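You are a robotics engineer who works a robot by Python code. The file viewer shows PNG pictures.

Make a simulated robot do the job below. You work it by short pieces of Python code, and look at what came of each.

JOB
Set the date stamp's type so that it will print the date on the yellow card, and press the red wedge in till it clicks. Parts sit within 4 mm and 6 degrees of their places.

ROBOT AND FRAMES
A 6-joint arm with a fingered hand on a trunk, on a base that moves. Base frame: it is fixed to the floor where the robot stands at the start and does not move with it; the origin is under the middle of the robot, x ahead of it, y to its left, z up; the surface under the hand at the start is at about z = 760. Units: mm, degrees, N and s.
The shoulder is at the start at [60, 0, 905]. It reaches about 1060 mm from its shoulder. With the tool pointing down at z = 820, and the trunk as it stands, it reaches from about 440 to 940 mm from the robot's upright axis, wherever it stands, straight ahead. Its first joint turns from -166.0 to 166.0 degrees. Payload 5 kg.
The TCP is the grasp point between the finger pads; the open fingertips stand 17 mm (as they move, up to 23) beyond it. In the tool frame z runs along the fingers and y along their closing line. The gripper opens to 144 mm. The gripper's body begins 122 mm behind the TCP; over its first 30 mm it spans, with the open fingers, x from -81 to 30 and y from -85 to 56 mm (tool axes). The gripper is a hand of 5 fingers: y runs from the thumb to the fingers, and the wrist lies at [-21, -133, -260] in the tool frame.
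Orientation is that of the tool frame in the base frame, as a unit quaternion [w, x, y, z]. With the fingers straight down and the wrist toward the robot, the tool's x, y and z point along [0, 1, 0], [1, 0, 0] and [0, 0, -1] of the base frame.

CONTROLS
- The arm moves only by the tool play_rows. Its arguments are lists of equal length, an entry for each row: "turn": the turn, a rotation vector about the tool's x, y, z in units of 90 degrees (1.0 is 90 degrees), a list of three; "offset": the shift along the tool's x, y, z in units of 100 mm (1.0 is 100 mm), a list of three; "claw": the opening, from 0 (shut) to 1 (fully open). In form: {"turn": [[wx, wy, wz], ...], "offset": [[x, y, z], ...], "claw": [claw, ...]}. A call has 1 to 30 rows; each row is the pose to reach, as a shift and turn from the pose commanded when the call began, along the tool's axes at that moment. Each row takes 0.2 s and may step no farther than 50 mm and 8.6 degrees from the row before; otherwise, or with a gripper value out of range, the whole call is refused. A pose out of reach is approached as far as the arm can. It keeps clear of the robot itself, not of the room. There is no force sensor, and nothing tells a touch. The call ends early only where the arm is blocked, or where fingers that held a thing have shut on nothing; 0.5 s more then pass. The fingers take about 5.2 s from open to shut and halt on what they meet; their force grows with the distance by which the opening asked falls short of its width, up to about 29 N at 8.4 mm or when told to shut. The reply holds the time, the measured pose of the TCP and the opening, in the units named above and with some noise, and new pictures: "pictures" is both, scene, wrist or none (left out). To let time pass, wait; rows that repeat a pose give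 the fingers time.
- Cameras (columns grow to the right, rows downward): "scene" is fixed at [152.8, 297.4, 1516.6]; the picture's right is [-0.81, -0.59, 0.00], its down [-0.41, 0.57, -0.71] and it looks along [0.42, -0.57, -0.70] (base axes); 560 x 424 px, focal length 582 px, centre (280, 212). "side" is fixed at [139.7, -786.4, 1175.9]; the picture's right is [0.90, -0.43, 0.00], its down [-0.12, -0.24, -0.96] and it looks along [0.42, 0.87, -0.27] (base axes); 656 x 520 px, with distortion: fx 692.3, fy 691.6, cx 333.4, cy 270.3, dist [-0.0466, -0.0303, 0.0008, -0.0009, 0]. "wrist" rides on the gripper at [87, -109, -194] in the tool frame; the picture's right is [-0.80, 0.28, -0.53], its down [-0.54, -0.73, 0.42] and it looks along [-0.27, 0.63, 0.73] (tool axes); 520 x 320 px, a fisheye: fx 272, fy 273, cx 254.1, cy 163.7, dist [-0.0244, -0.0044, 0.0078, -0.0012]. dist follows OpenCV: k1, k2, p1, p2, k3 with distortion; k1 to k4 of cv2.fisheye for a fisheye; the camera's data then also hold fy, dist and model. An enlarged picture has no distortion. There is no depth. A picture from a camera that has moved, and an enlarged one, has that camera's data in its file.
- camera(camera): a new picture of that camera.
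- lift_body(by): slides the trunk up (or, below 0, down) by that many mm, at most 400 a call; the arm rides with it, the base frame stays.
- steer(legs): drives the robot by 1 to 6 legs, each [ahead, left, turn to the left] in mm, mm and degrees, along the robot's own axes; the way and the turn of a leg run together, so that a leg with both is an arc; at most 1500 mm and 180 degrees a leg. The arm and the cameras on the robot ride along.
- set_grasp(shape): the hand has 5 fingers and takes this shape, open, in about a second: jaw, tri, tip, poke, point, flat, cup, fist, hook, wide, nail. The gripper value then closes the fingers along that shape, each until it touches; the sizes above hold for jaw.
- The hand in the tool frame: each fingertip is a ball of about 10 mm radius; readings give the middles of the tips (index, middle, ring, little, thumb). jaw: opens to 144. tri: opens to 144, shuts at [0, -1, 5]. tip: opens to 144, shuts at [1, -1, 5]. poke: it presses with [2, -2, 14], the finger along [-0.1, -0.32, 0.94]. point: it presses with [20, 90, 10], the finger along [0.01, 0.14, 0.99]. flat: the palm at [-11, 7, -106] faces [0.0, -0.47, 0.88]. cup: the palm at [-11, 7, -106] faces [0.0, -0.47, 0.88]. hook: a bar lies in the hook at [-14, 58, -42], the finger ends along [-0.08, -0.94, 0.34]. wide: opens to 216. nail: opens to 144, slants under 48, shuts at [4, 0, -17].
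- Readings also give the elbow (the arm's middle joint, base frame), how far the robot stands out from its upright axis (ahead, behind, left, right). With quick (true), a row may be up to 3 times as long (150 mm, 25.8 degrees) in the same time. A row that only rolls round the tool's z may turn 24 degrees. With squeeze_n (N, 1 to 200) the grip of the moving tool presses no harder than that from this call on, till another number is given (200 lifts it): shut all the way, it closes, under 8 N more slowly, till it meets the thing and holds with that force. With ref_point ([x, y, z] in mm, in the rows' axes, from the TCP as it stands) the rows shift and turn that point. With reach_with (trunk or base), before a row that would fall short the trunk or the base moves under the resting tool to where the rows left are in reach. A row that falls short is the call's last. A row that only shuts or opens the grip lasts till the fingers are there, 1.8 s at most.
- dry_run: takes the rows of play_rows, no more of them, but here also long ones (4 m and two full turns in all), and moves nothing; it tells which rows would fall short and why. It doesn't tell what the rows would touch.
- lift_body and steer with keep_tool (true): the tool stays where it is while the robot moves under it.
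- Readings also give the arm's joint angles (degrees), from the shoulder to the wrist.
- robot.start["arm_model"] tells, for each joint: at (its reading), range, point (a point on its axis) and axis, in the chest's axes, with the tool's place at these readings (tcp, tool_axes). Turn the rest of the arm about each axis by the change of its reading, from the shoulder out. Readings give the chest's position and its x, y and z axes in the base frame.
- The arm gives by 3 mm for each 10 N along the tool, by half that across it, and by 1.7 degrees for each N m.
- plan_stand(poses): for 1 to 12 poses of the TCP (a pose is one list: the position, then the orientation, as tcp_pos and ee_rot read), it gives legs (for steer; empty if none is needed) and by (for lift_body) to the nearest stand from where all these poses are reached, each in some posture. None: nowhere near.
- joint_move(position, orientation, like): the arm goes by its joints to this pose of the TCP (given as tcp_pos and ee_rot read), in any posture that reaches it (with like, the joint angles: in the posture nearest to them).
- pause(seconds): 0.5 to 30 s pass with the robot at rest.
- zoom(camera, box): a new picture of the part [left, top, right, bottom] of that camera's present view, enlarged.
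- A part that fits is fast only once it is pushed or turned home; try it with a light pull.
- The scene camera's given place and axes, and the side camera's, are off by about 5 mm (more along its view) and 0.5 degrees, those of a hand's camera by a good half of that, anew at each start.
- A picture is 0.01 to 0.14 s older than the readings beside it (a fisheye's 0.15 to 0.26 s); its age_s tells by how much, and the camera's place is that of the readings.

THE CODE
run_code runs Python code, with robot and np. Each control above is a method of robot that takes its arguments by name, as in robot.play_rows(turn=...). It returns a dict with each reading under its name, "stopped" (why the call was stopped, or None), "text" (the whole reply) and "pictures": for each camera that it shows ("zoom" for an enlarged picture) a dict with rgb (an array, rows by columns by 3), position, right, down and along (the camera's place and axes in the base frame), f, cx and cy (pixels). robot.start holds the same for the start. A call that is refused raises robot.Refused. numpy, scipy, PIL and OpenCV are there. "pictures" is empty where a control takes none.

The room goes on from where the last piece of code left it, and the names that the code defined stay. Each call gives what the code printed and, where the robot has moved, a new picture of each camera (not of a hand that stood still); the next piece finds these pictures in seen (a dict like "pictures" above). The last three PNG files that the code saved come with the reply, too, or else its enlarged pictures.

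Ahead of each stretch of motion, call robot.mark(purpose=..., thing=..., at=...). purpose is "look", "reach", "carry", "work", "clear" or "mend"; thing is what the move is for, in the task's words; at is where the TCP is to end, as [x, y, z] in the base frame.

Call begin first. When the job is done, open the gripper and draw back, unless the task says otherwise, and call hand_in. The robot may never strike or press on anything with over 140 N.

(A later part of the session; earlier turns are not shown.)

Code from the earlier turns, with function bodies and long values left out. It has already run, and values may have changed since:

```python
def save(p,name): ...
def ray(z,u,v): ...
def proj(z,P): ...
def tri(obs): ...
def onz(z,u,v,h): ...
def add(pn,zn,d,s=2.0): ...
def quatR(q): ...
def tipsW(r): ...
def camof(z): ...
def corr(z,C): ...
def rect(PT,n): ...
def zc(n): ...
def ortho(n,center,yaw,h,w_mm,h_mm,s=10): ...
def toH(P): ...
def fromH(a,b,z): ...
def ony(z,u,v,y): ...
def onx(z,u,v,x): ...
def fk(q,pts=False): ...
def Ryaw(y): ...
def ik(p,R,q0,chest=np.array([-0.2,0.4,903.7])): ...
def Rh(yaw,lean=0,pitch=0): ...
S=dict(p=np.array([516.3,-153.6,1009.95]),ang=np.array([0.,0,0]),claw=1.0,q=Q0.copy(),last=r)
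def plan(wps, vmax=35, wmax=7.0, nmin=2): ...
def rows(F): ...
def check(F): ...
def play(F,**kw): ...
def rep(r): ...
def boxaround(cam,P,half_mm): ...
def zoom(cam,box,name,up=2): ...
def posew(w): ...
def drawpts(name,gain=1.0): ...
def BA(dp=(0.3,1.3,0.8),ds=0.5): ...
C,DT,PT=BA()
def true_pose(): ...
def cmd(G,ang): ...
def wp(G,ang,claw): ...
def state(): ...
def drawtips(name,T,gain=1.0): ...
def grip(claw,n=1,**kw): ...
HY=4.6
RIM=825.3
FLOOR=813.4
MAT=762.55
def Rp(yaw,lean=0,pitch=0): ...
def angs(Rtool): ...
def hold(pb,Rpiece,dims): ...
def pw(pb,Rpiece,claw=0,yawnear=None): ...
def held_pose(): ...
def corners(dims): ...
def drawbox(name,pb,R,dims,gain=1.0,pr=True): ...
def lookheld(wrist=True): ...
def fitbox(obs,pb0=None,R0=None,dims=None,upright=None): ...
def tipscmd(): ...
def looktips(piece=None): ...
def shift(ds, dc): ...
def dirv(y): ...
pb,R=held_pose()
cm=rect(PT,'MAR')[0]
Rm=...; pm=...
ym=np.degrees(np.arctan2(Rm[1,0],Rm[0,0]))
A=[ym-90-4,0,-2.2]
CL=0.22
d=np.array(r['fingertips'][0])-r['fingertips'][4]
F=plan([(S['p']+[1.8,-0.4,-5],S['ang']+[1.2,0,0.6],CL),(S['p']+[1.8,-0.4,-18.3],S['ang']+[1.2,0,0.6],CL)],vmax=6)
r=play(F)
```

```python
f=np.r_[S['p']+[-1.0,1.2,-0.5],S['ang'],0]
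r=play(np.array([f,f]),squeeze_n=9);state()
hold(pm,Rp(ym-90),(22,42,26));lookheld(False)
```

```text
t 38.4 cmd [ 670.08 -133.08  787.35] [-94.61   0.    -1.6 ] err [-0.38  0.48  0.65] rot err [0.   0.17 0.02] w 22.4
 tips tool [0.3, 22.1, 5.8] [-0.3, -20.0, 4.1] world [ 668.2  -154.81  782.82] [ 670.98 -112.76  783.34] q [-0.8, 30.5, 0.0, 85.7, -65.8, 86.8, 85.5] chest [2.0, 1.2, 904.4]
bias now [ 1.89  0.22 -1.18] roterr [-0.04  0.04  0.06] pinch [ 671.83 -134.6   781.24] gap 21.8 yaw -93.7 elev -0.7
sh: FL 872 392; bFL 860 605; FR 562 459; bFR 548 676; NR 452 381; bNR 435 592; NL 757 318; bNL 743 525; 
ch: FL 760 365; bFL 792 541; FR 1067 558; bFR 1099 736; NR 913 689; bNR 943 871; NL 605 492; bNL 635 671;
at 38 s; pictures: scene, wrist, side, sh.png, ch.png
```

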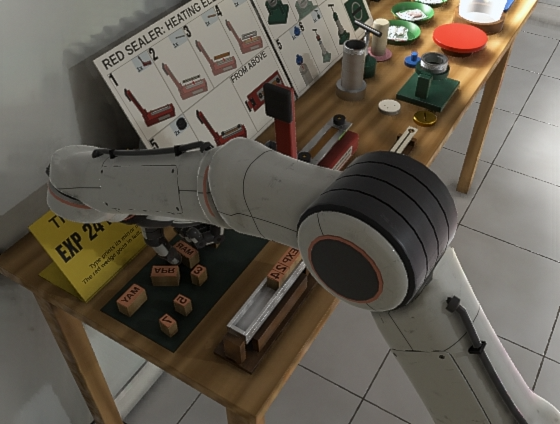

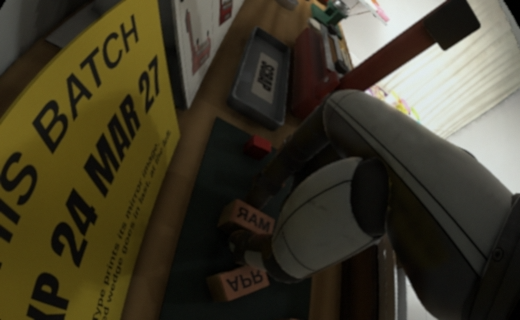

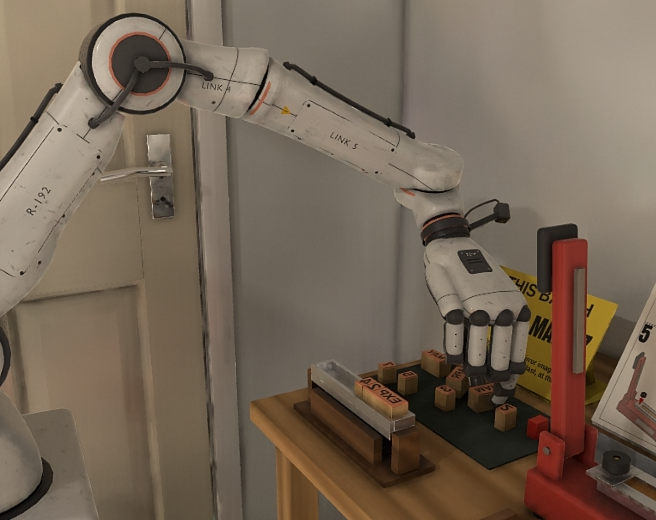

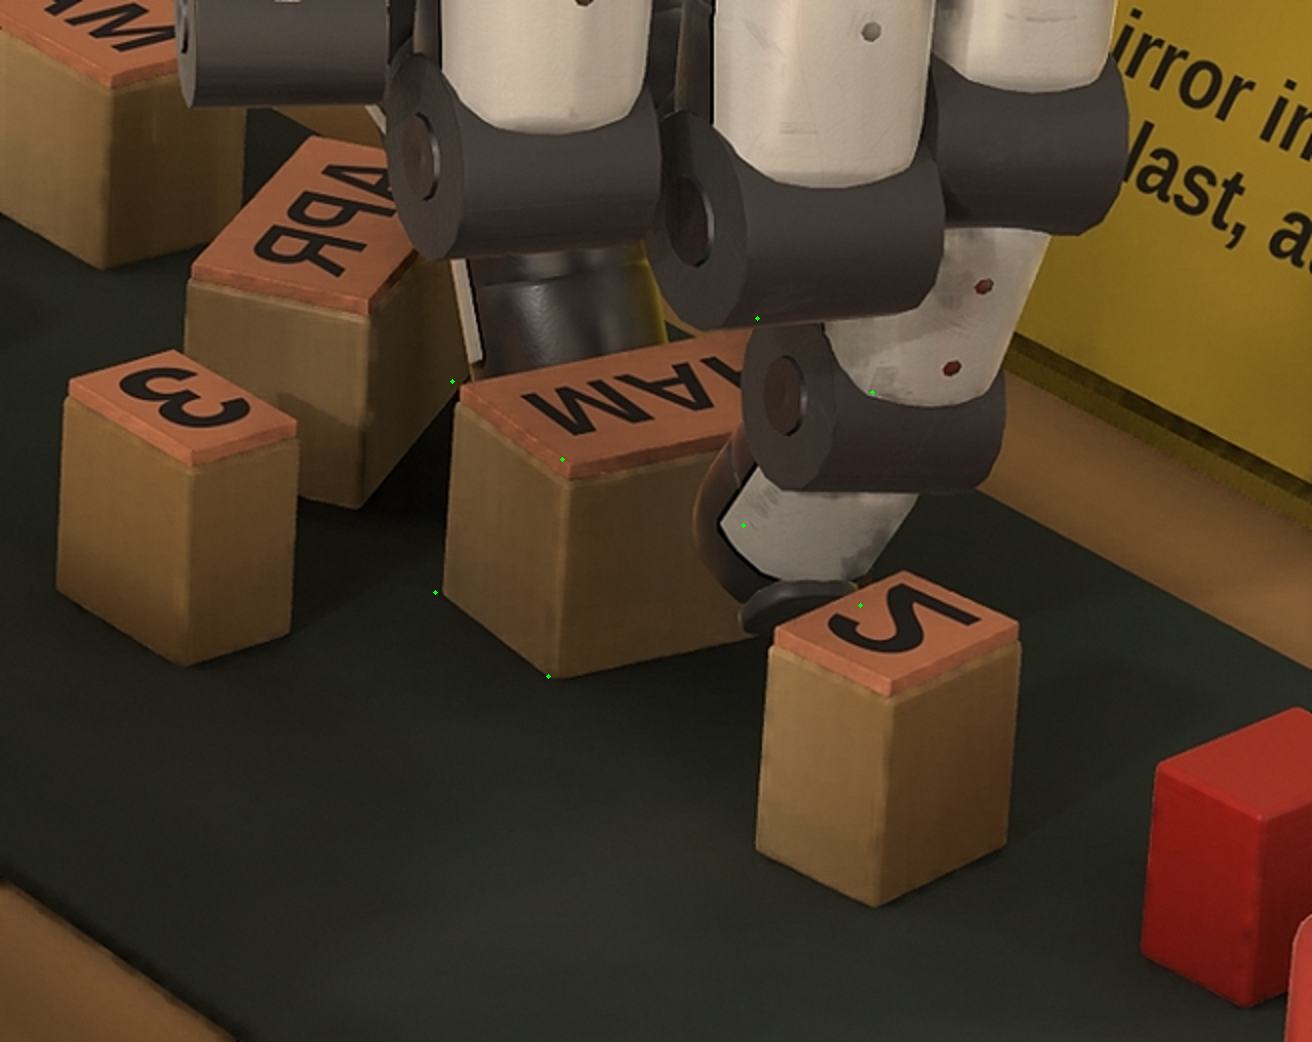

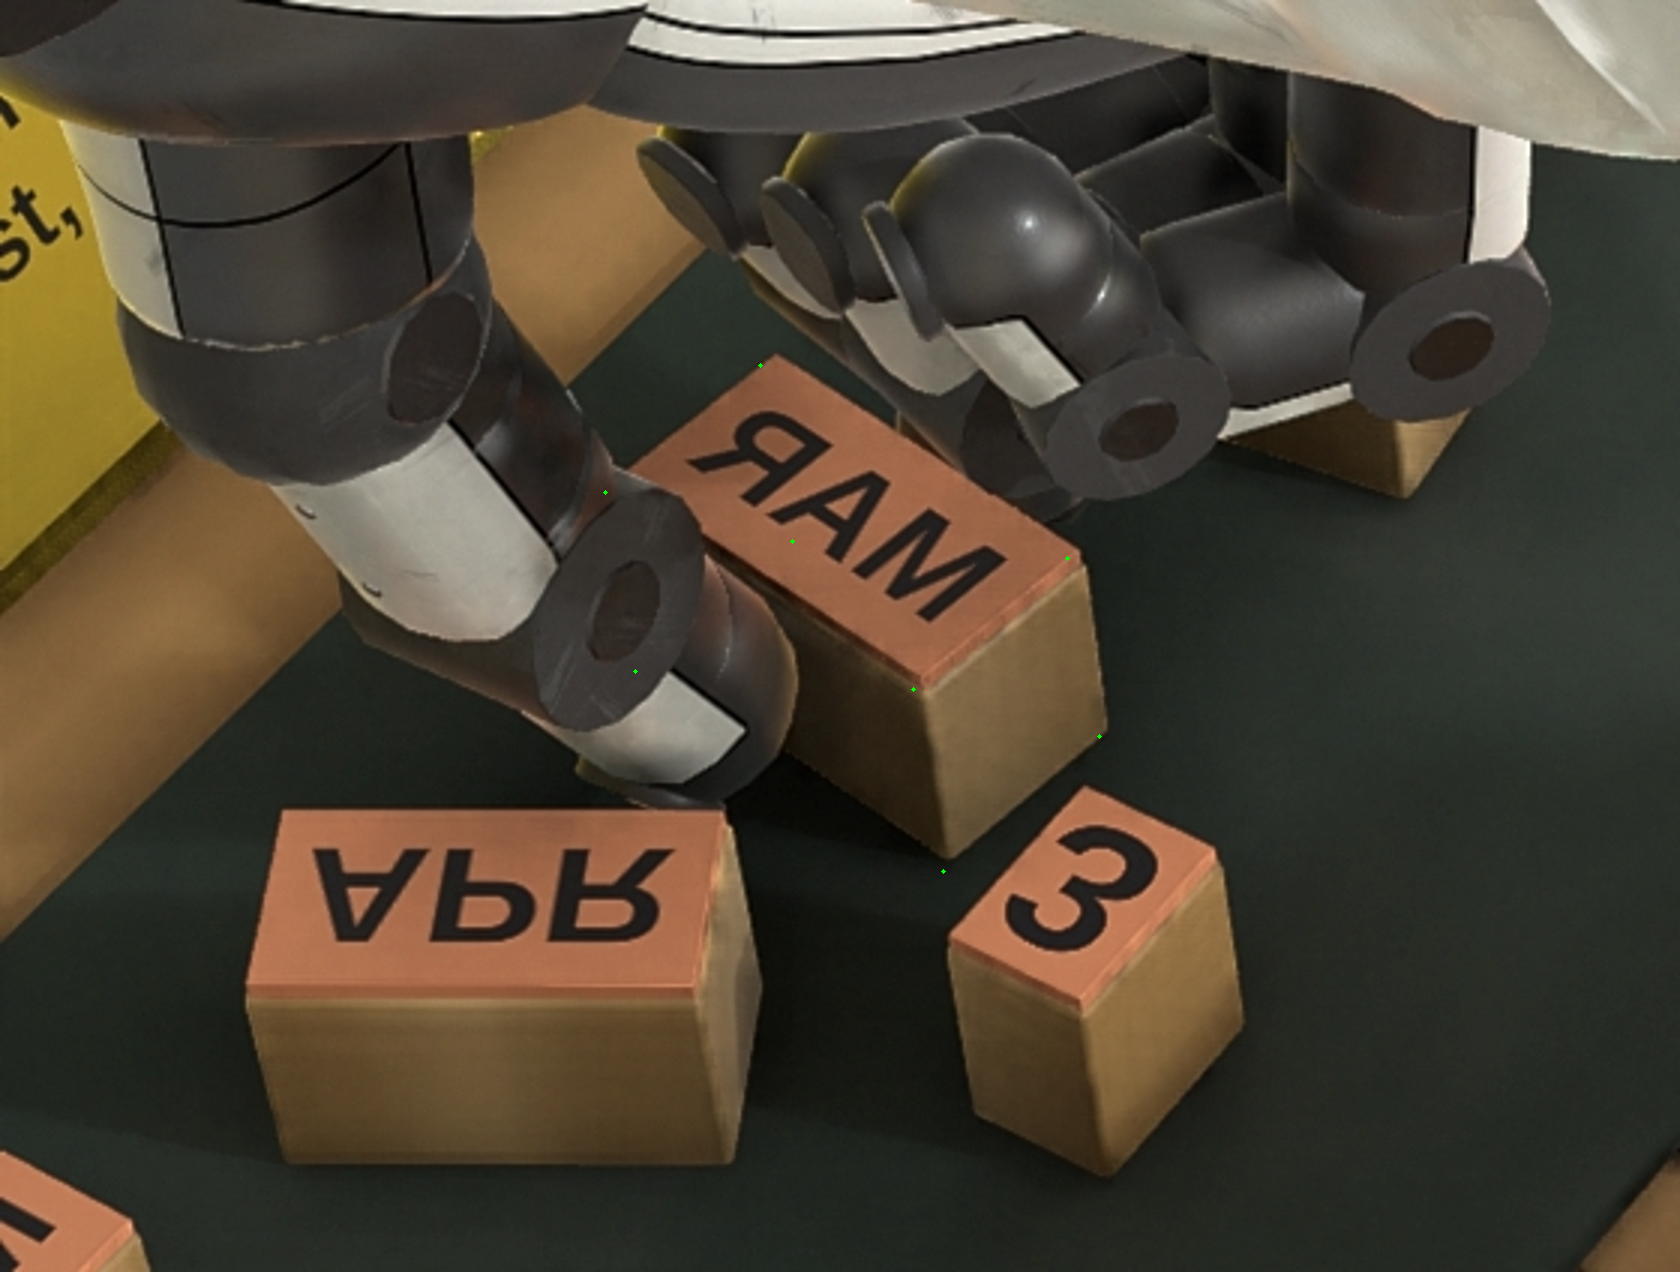

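```python
r=grip(0,squeeze_n=9)
d=np.array(r['fingertips'][0])-r['fingertips'][4];gap=np.linalg.norm(d)-20.3;print(gap)
if 14<gap<20.5:
    pb=pm+[0,-1.2,0];hold(pb,Rp(ym-90.5),(22,42,26))
    tgt=fromH(-0.1,74+5,RIM+4)
    robot.mark(purpose='carry',thing='type MAR',at=pw(fromH(0,74,FLOOR+1),Rp(HY))[0].round(1).tolist())
    F=plan([pw(pb+[0,0,34],Rp(ym-90.5)),pw([585,-124,RIM+18],Rp(-42)),pw(tgt+[8,0,17],Rp(HY)),pw(tgt,Rp(HY))],vmax=25,wmax=8)
    r=play(F);state();lookheld()
else: lookheld(False)
```

```text
t 39.1 cmd [ 670.08 -133.08  787.35] [-94.61   0.    -1.6 ] err [-0.38  0.38  0.45] rot err [ 0.    0.16 -0.1 ] w 20.5
 tips tool [1.2, 20.0, 4.7] [0.3, -18.8, 3.8] world [ 669.23 -152.85  783.66] [ 671.52 -114.1   783.47] q [-0.8, 30.5, 0.0, 85.7, -65.8, 86.8, 85.5] chest [2.0, 1.2, 904.4]
18.520870675449817
t 43.1 cmd [ 483.96 -110.83  854.03] [ 2.3  0.  -1.6] err [-0.66 -1.07  1.47] rot err [ 0.05 -0.1  -0.03] w 20.5
 tips tool [1.2, 20.0, 4.7] [0.3, -18.8, 3.8] world [ 503.37 -109.9   851.4 ] [ 464.62 -112.34  851.14] q [26.1, -17.9, 0.0, 133.6, 22.7, 39.0, -61.0] chest [0.5, -0.0, 905.8]
bias now [ 1.25 -1.96  0.23] roterr [ 0.09 -0.08 -0.16] pinch [ 486.46 -111.96  850.03] gap 18.5 yaw 3.5 elev 0.4
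sh: FL 645 280; bFL 644 510; FR 861 419; bFR 862 660; NR 680 462; bNR 677 707; NL 469 320; bNL 464 554; 
ch: FL 598 644; bFL 605 840; FR 870 312; bFR 875 504; NR 1083 413; bNR 1090 607; NL 815 752; bNL 824 950; 
wh: FL 472 195; bFL 323 295; FR 876 425; bFR 711 508; NR 826 654; bNR 654 731; NL 395 422; bNL 240 517;
at 43 s; pictures: scene, wrist, side, sh.png, ch.png, wh.png
```

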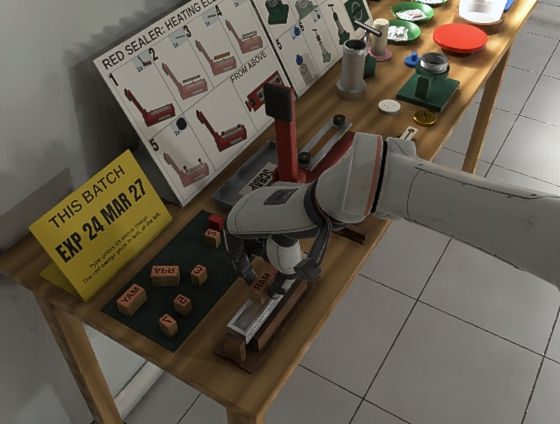

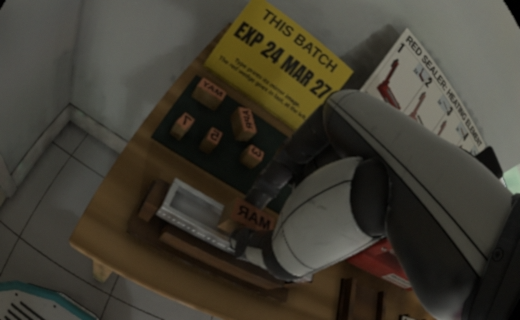

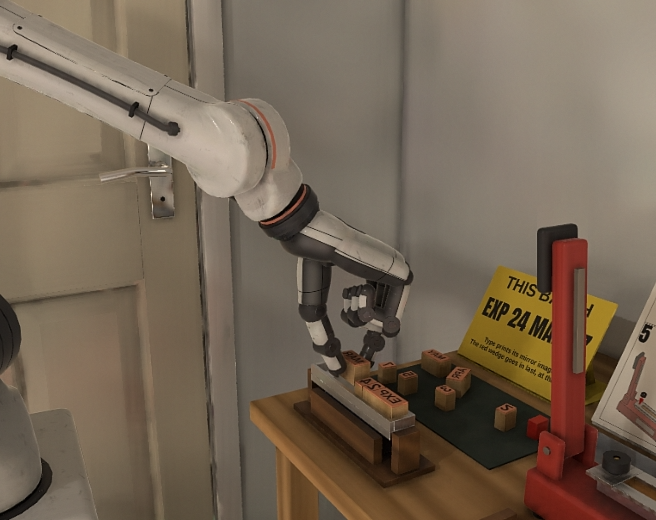

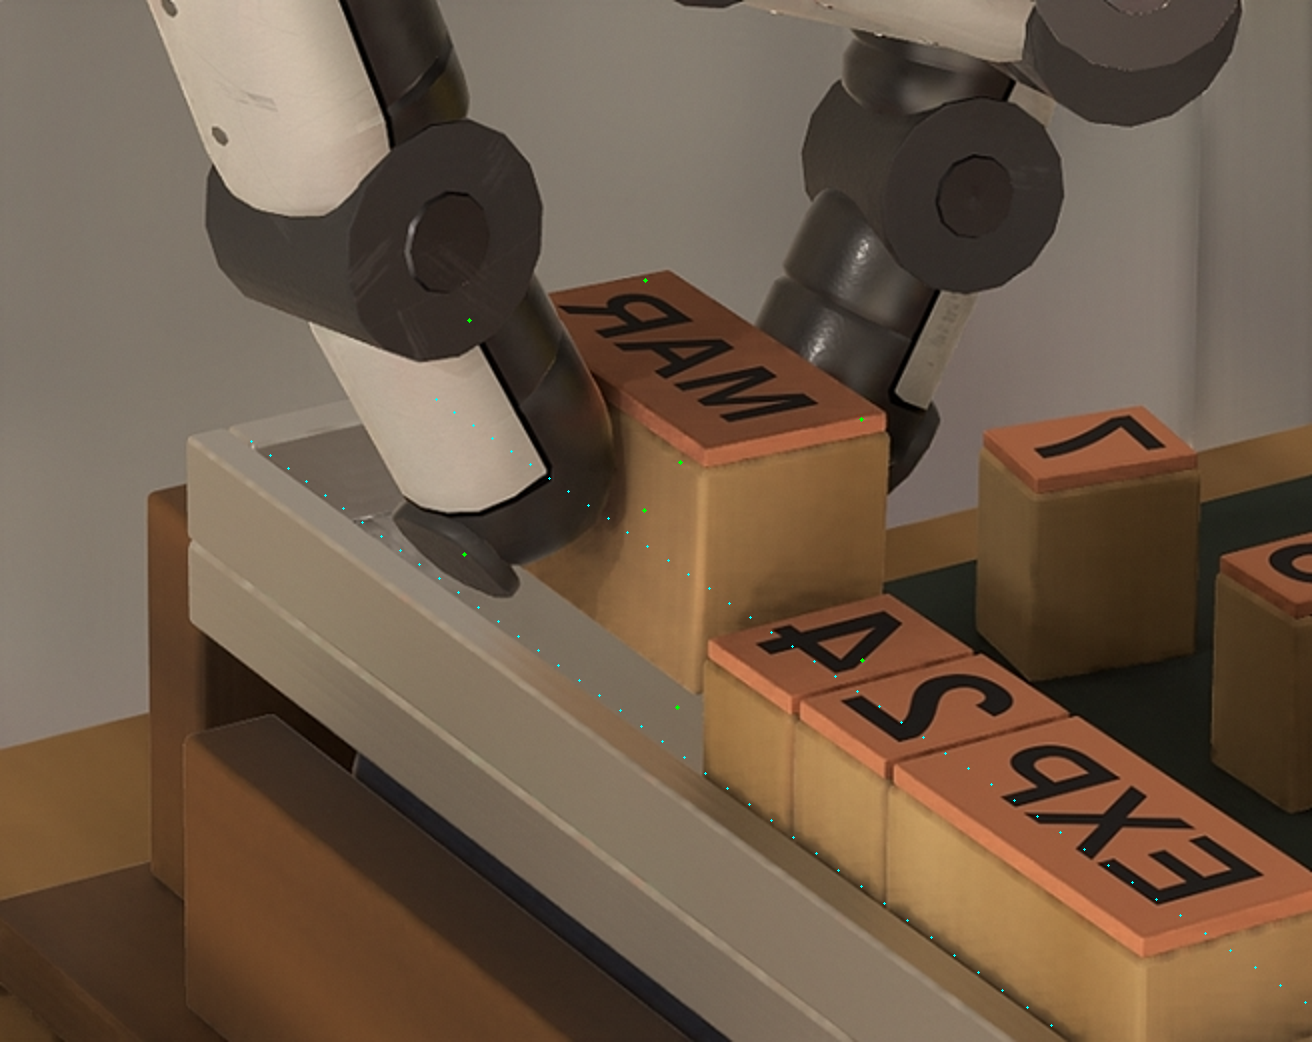

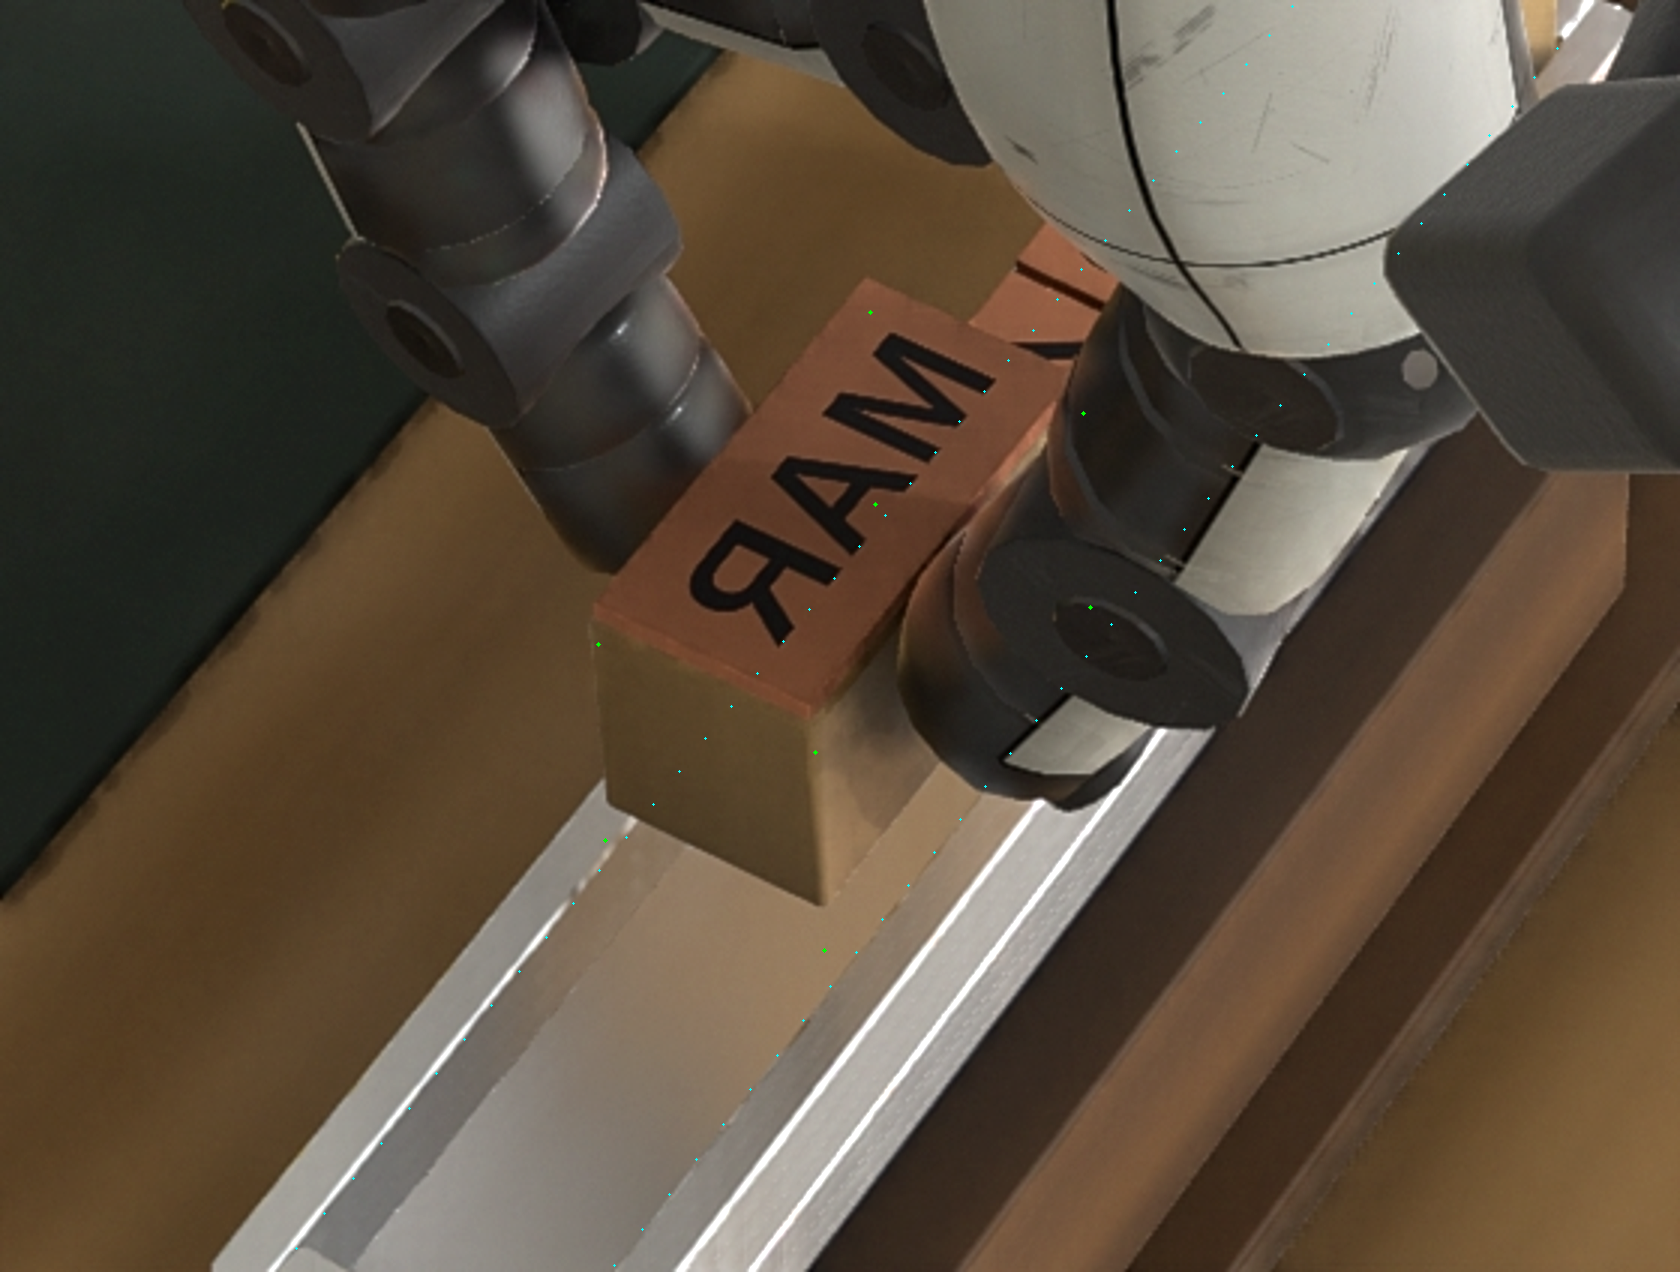

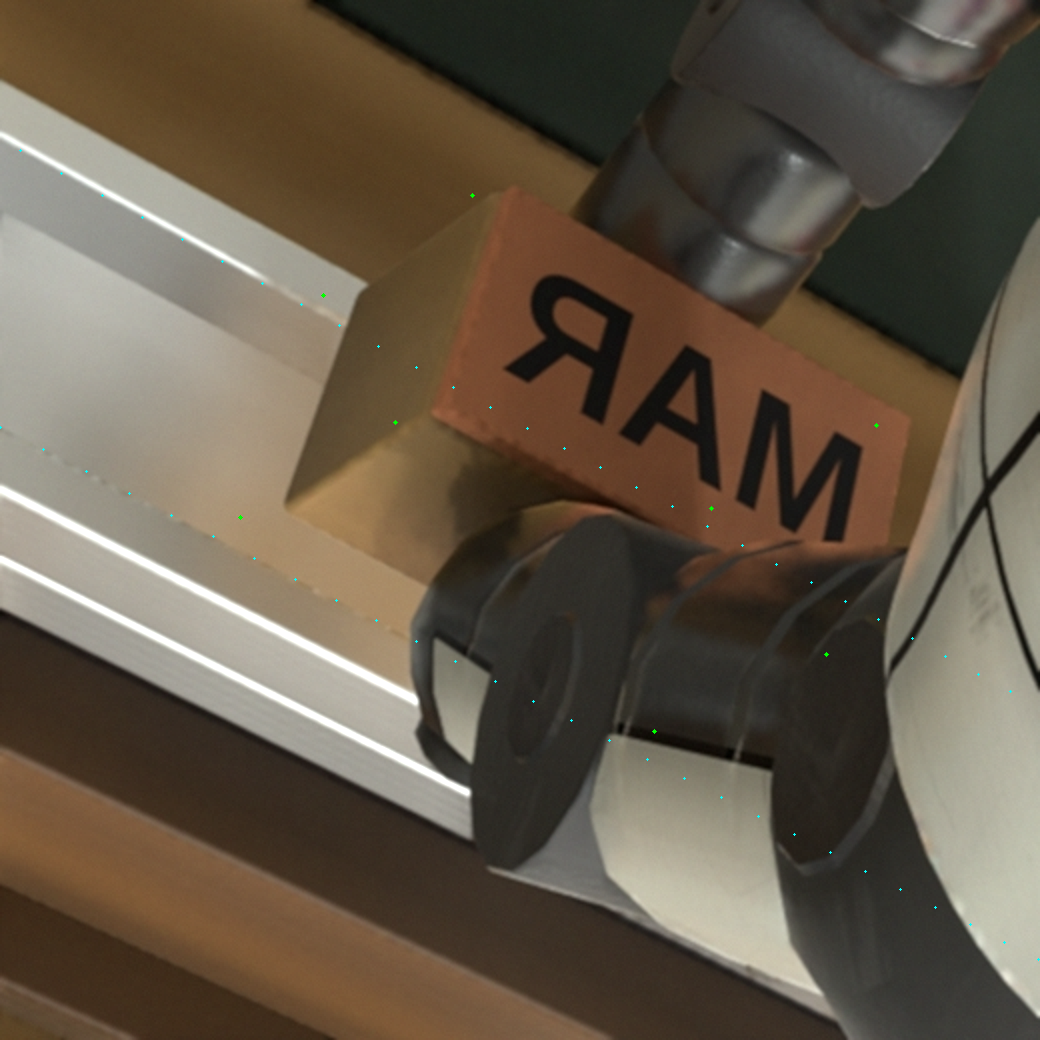

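```python
pb,Rr=fitbox(dict(sh=dict(FL=(667,270),FR=(885,411),NR=(706,451),bNR=(697,695)),ch=dict(FL=(595,603),FR=(867,277),NL=(810,707),bFL=(609,802),bNL=(822,907)),wh=dict(FL=(516,186),FR=(910,416),NL=(444,409),bFL=(359,292),bNL=(285,506))))
```

```text
rms 0.72 max 2.0 pb [ 486.59 -112.54  831.13] slot [  1.01  77.05 831.13] rot about a,b,z [ 0.52  1.2  -0.17] wrist off [ 0.9  -0.79 -1.4 ]
 bottom corners [array([ 12.1,  98. , 831.1]), array([ 11.9,  56. , 830.7]), array([-10.1,  56.1, 831.2]), array([ -9.9,  98.1, 831.6])]
at 43 s; pictures: none, as the robot has not moved
```

```python
hold(pb,Rr,(22,42,26))
F=plan([pw(fromH(-0.05,76.5,RIM+2),Rp(HY)),pw(fromH(-0.05,76.5,RIM-1.8),Rp(HY))],vmax=2.2,wmax=2)
r=play(F);state();lookheld()
```

```text
t 44.4 cmd [ 482.46 -111.3   846.32] [ 2.49  0.47 -2.82] err [-1.46 -0.4   1.38] rot err [ 0.17 -0.   -0.04] w 20.5
 tips tool [1.2, 20.0, 4.7] [0.3, -18.8, 3.8] world [ 501.14 -109.67  843.99] [ 462.42 -112.21  842.98] q [26.5, -18.3, 0.0, 135.5, 26.2, 36.7, -64.0] chest [0.4, -0.0, 905.8]
bias now [ 0.79 -1.5   1.25] roterr [ 0.24 -0.05 -0.14] pinch [ 484.58 -111.99  843.37] gap 18.5 yaw 3.7 elev 1.5
sh: FL 646 282; bFL 645 511; FR 863 424; bFR 864 664; NR 683 467; bNR 679 712; NL 471 323; bNL 466 556; 
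ch: FL 600 632; bFL 606 826; FR 869 302; bFR 874 491; NR 1081 402; bNR 1088 595; NL 815 739; bNL 824 936; 
wh: FL 512 186; bFL 357 290; FR 909 418; bFR 740 505; NR 863 642; bNR 687 724; NL 439 409; bNL 279 509;
at 44 s; pictures: scene, wrist, side, sh.png, ch.png, wh.png
```

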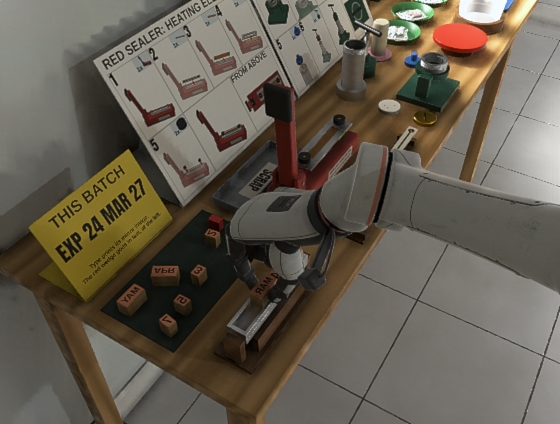

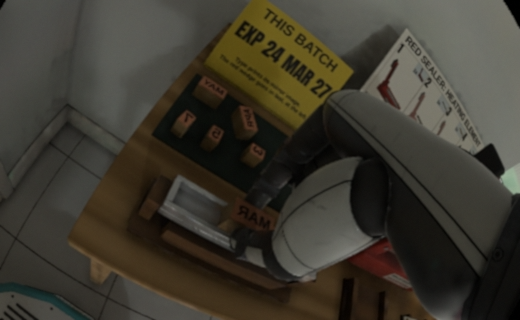

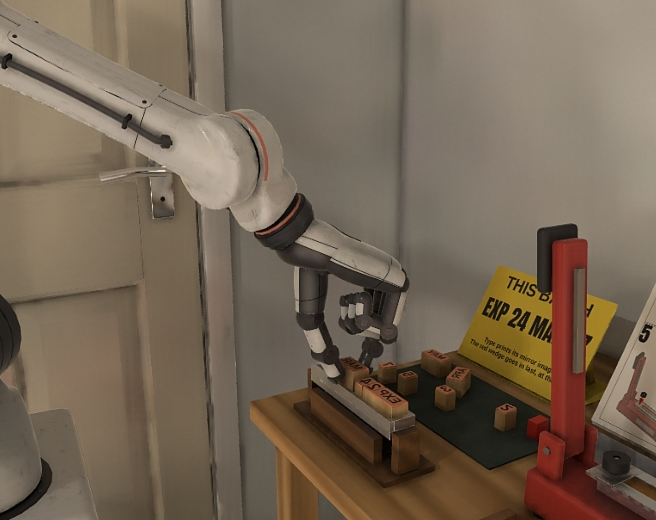

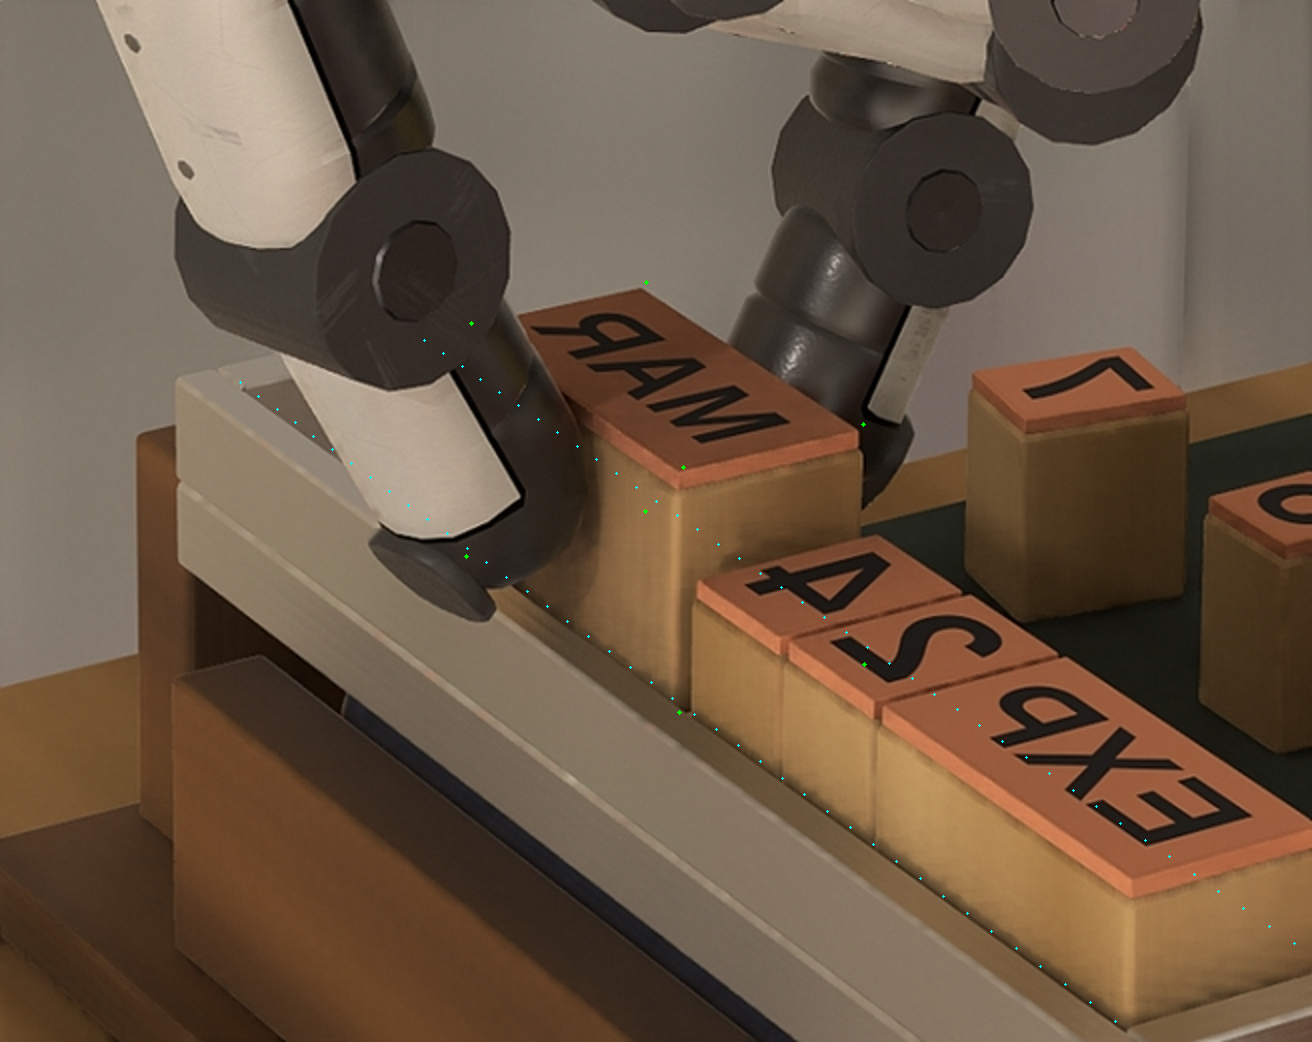

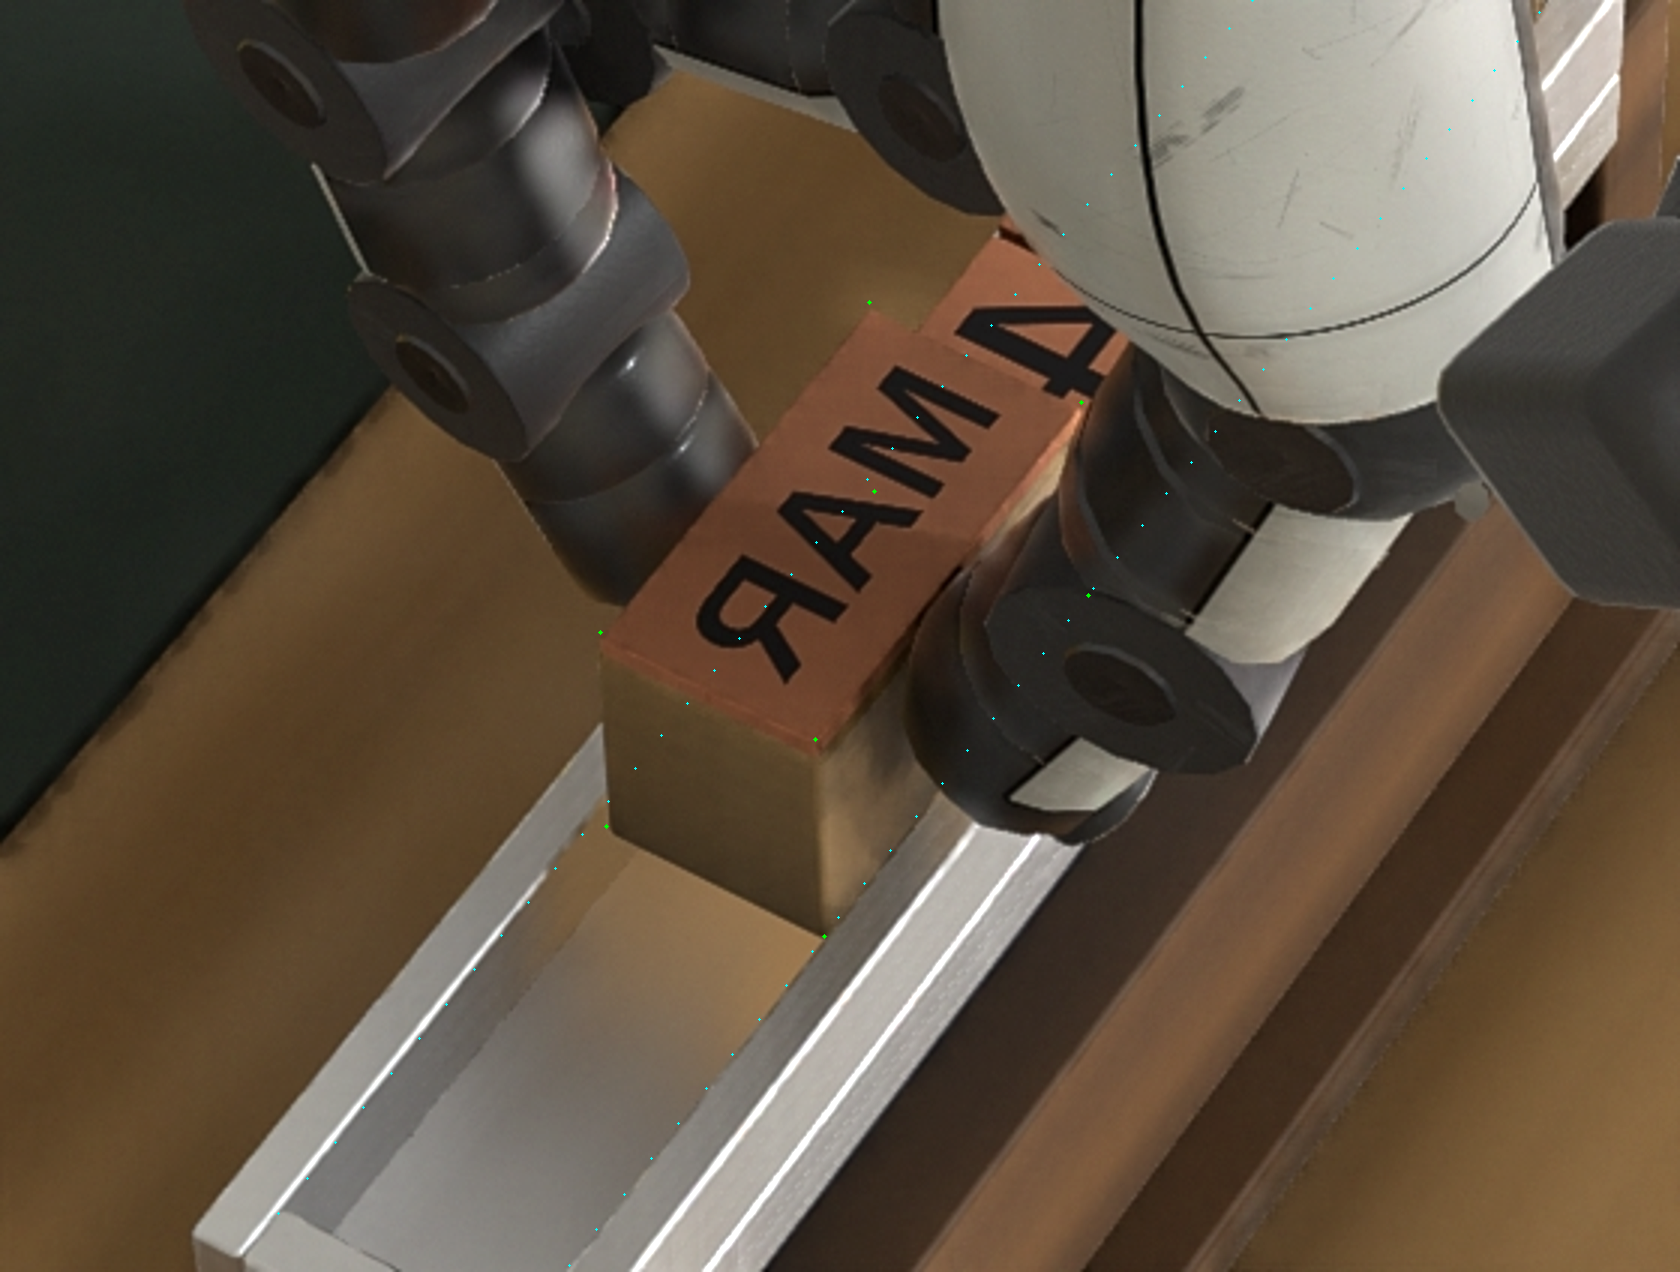

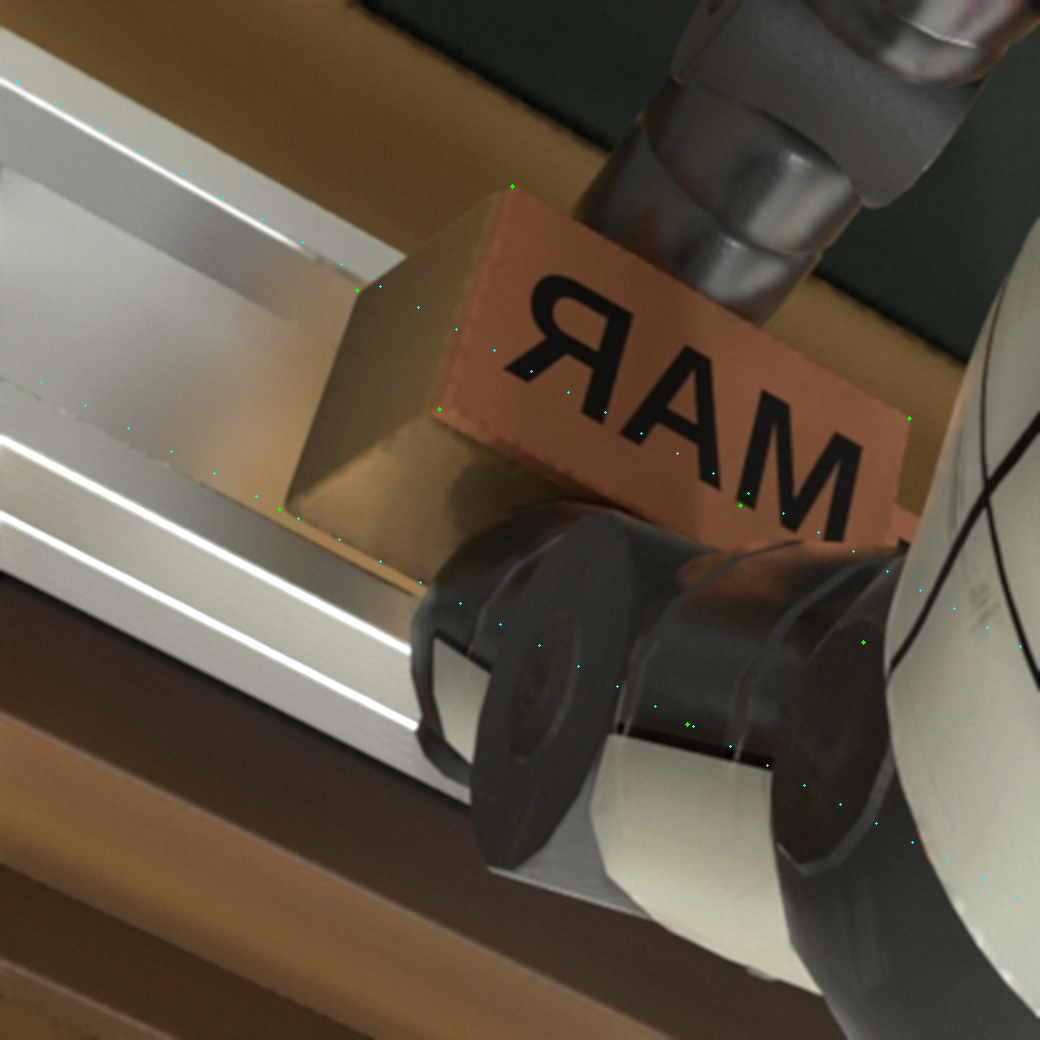

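```python
F=plan([pw(fromH(0.1,76.2,FLOOR+3),Rp(HY)),pw(fromH(0.1,73.6,FLOOR+2.0),Rp(HY))],vmax=3.5,wmax=1.2)
r=play(F)
robot.mark(purpose='clear',thing='type MAR',at=(S['p']+[0,0,25]).round(1).tolist())
r=grip(0.22);state()
pb,R=held_pose()
zoom('side',boxaround('side',pb+[0,0,10],30),'sh');drawbox('sh',fromH(0,74,FLOOR),Rp(HY),(22,42,26))
c=rect(PT,'2b')[0];p2=np.array([c[0],c[1],MAT]);y2=12.62
zoom('scene',boxaround('scene',c+[0,0,-10],30),'cm',2);drawbox('cm',p2,Rp(y2),(22,16,26),1.3)
zoom('side',boxaround('side',c+[0,0,-10],30),'sm',1);drawbox('sm',p2,Rp(y2),(22,16,26),1.3)
```

```text
t 45.8 cmd [ 482.84 -114.18  838.22] [ 2.49  0.47 -2.82] err [-1.44  1.58  1.38] rot err [ 0.17 -0.   -0.04] w 20.8
 tips tool [1.2, 20.0, 4.7] [0.5, -17.9, 3.5] world [ 501.54 -110.57  835.89] [ 463.69 -112.87  835.22] q [26.9, -17.5, 0.0, 136.0, 28.1, 35.7, -65.7] chest [0.3, 0.2, 905.9]
t 47.3 cmd [ 482.84 -114.18  838.22] [ 2.49  0.47 -2.82] err [-0.84 -0.52 -0.02] rot err [ 0.17 -0.   -0.04] w 34.4
 tips tool [-0.2, 25.4, 4.6] [0.3, -25.9, 3.9] world [ 507.58 -113.84  834.86] [ 456.34 -115.51  833.02] q [26.8, -17.4, 0.0, 136.1, 28.2, 35.5, -65.8] chest [0.4, -0.0, 905.8]
bias now [ 0.12 -1.18  0.97] roterr [ 0.11  0.03 -0.17] pinch [ 483.46 -115.32  834.95] gap 31.0 yaw 1.8 elev 2.0
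sh: FL 635 299; bFL 634 527; FR 852 444; bFR 852 683; NR 672 490; bNR 668 733; NL 460 341; bNL 455 572; 
cm: FL 468 395; bFL 481 515; FR 517 328; bFR 531 446; NR 642 369; bNR 658 487; NL 594 436; bNL 609 558; 
sm: FL 327 185; bFL 318 294; FR 384 211; bFR 378 322; NR 320 240; bNR 312 354; NL 263 214; bNL 253 325;
at 47 s; pictures: scene, wrist, side, sh.png, cm.png, sm.png
```

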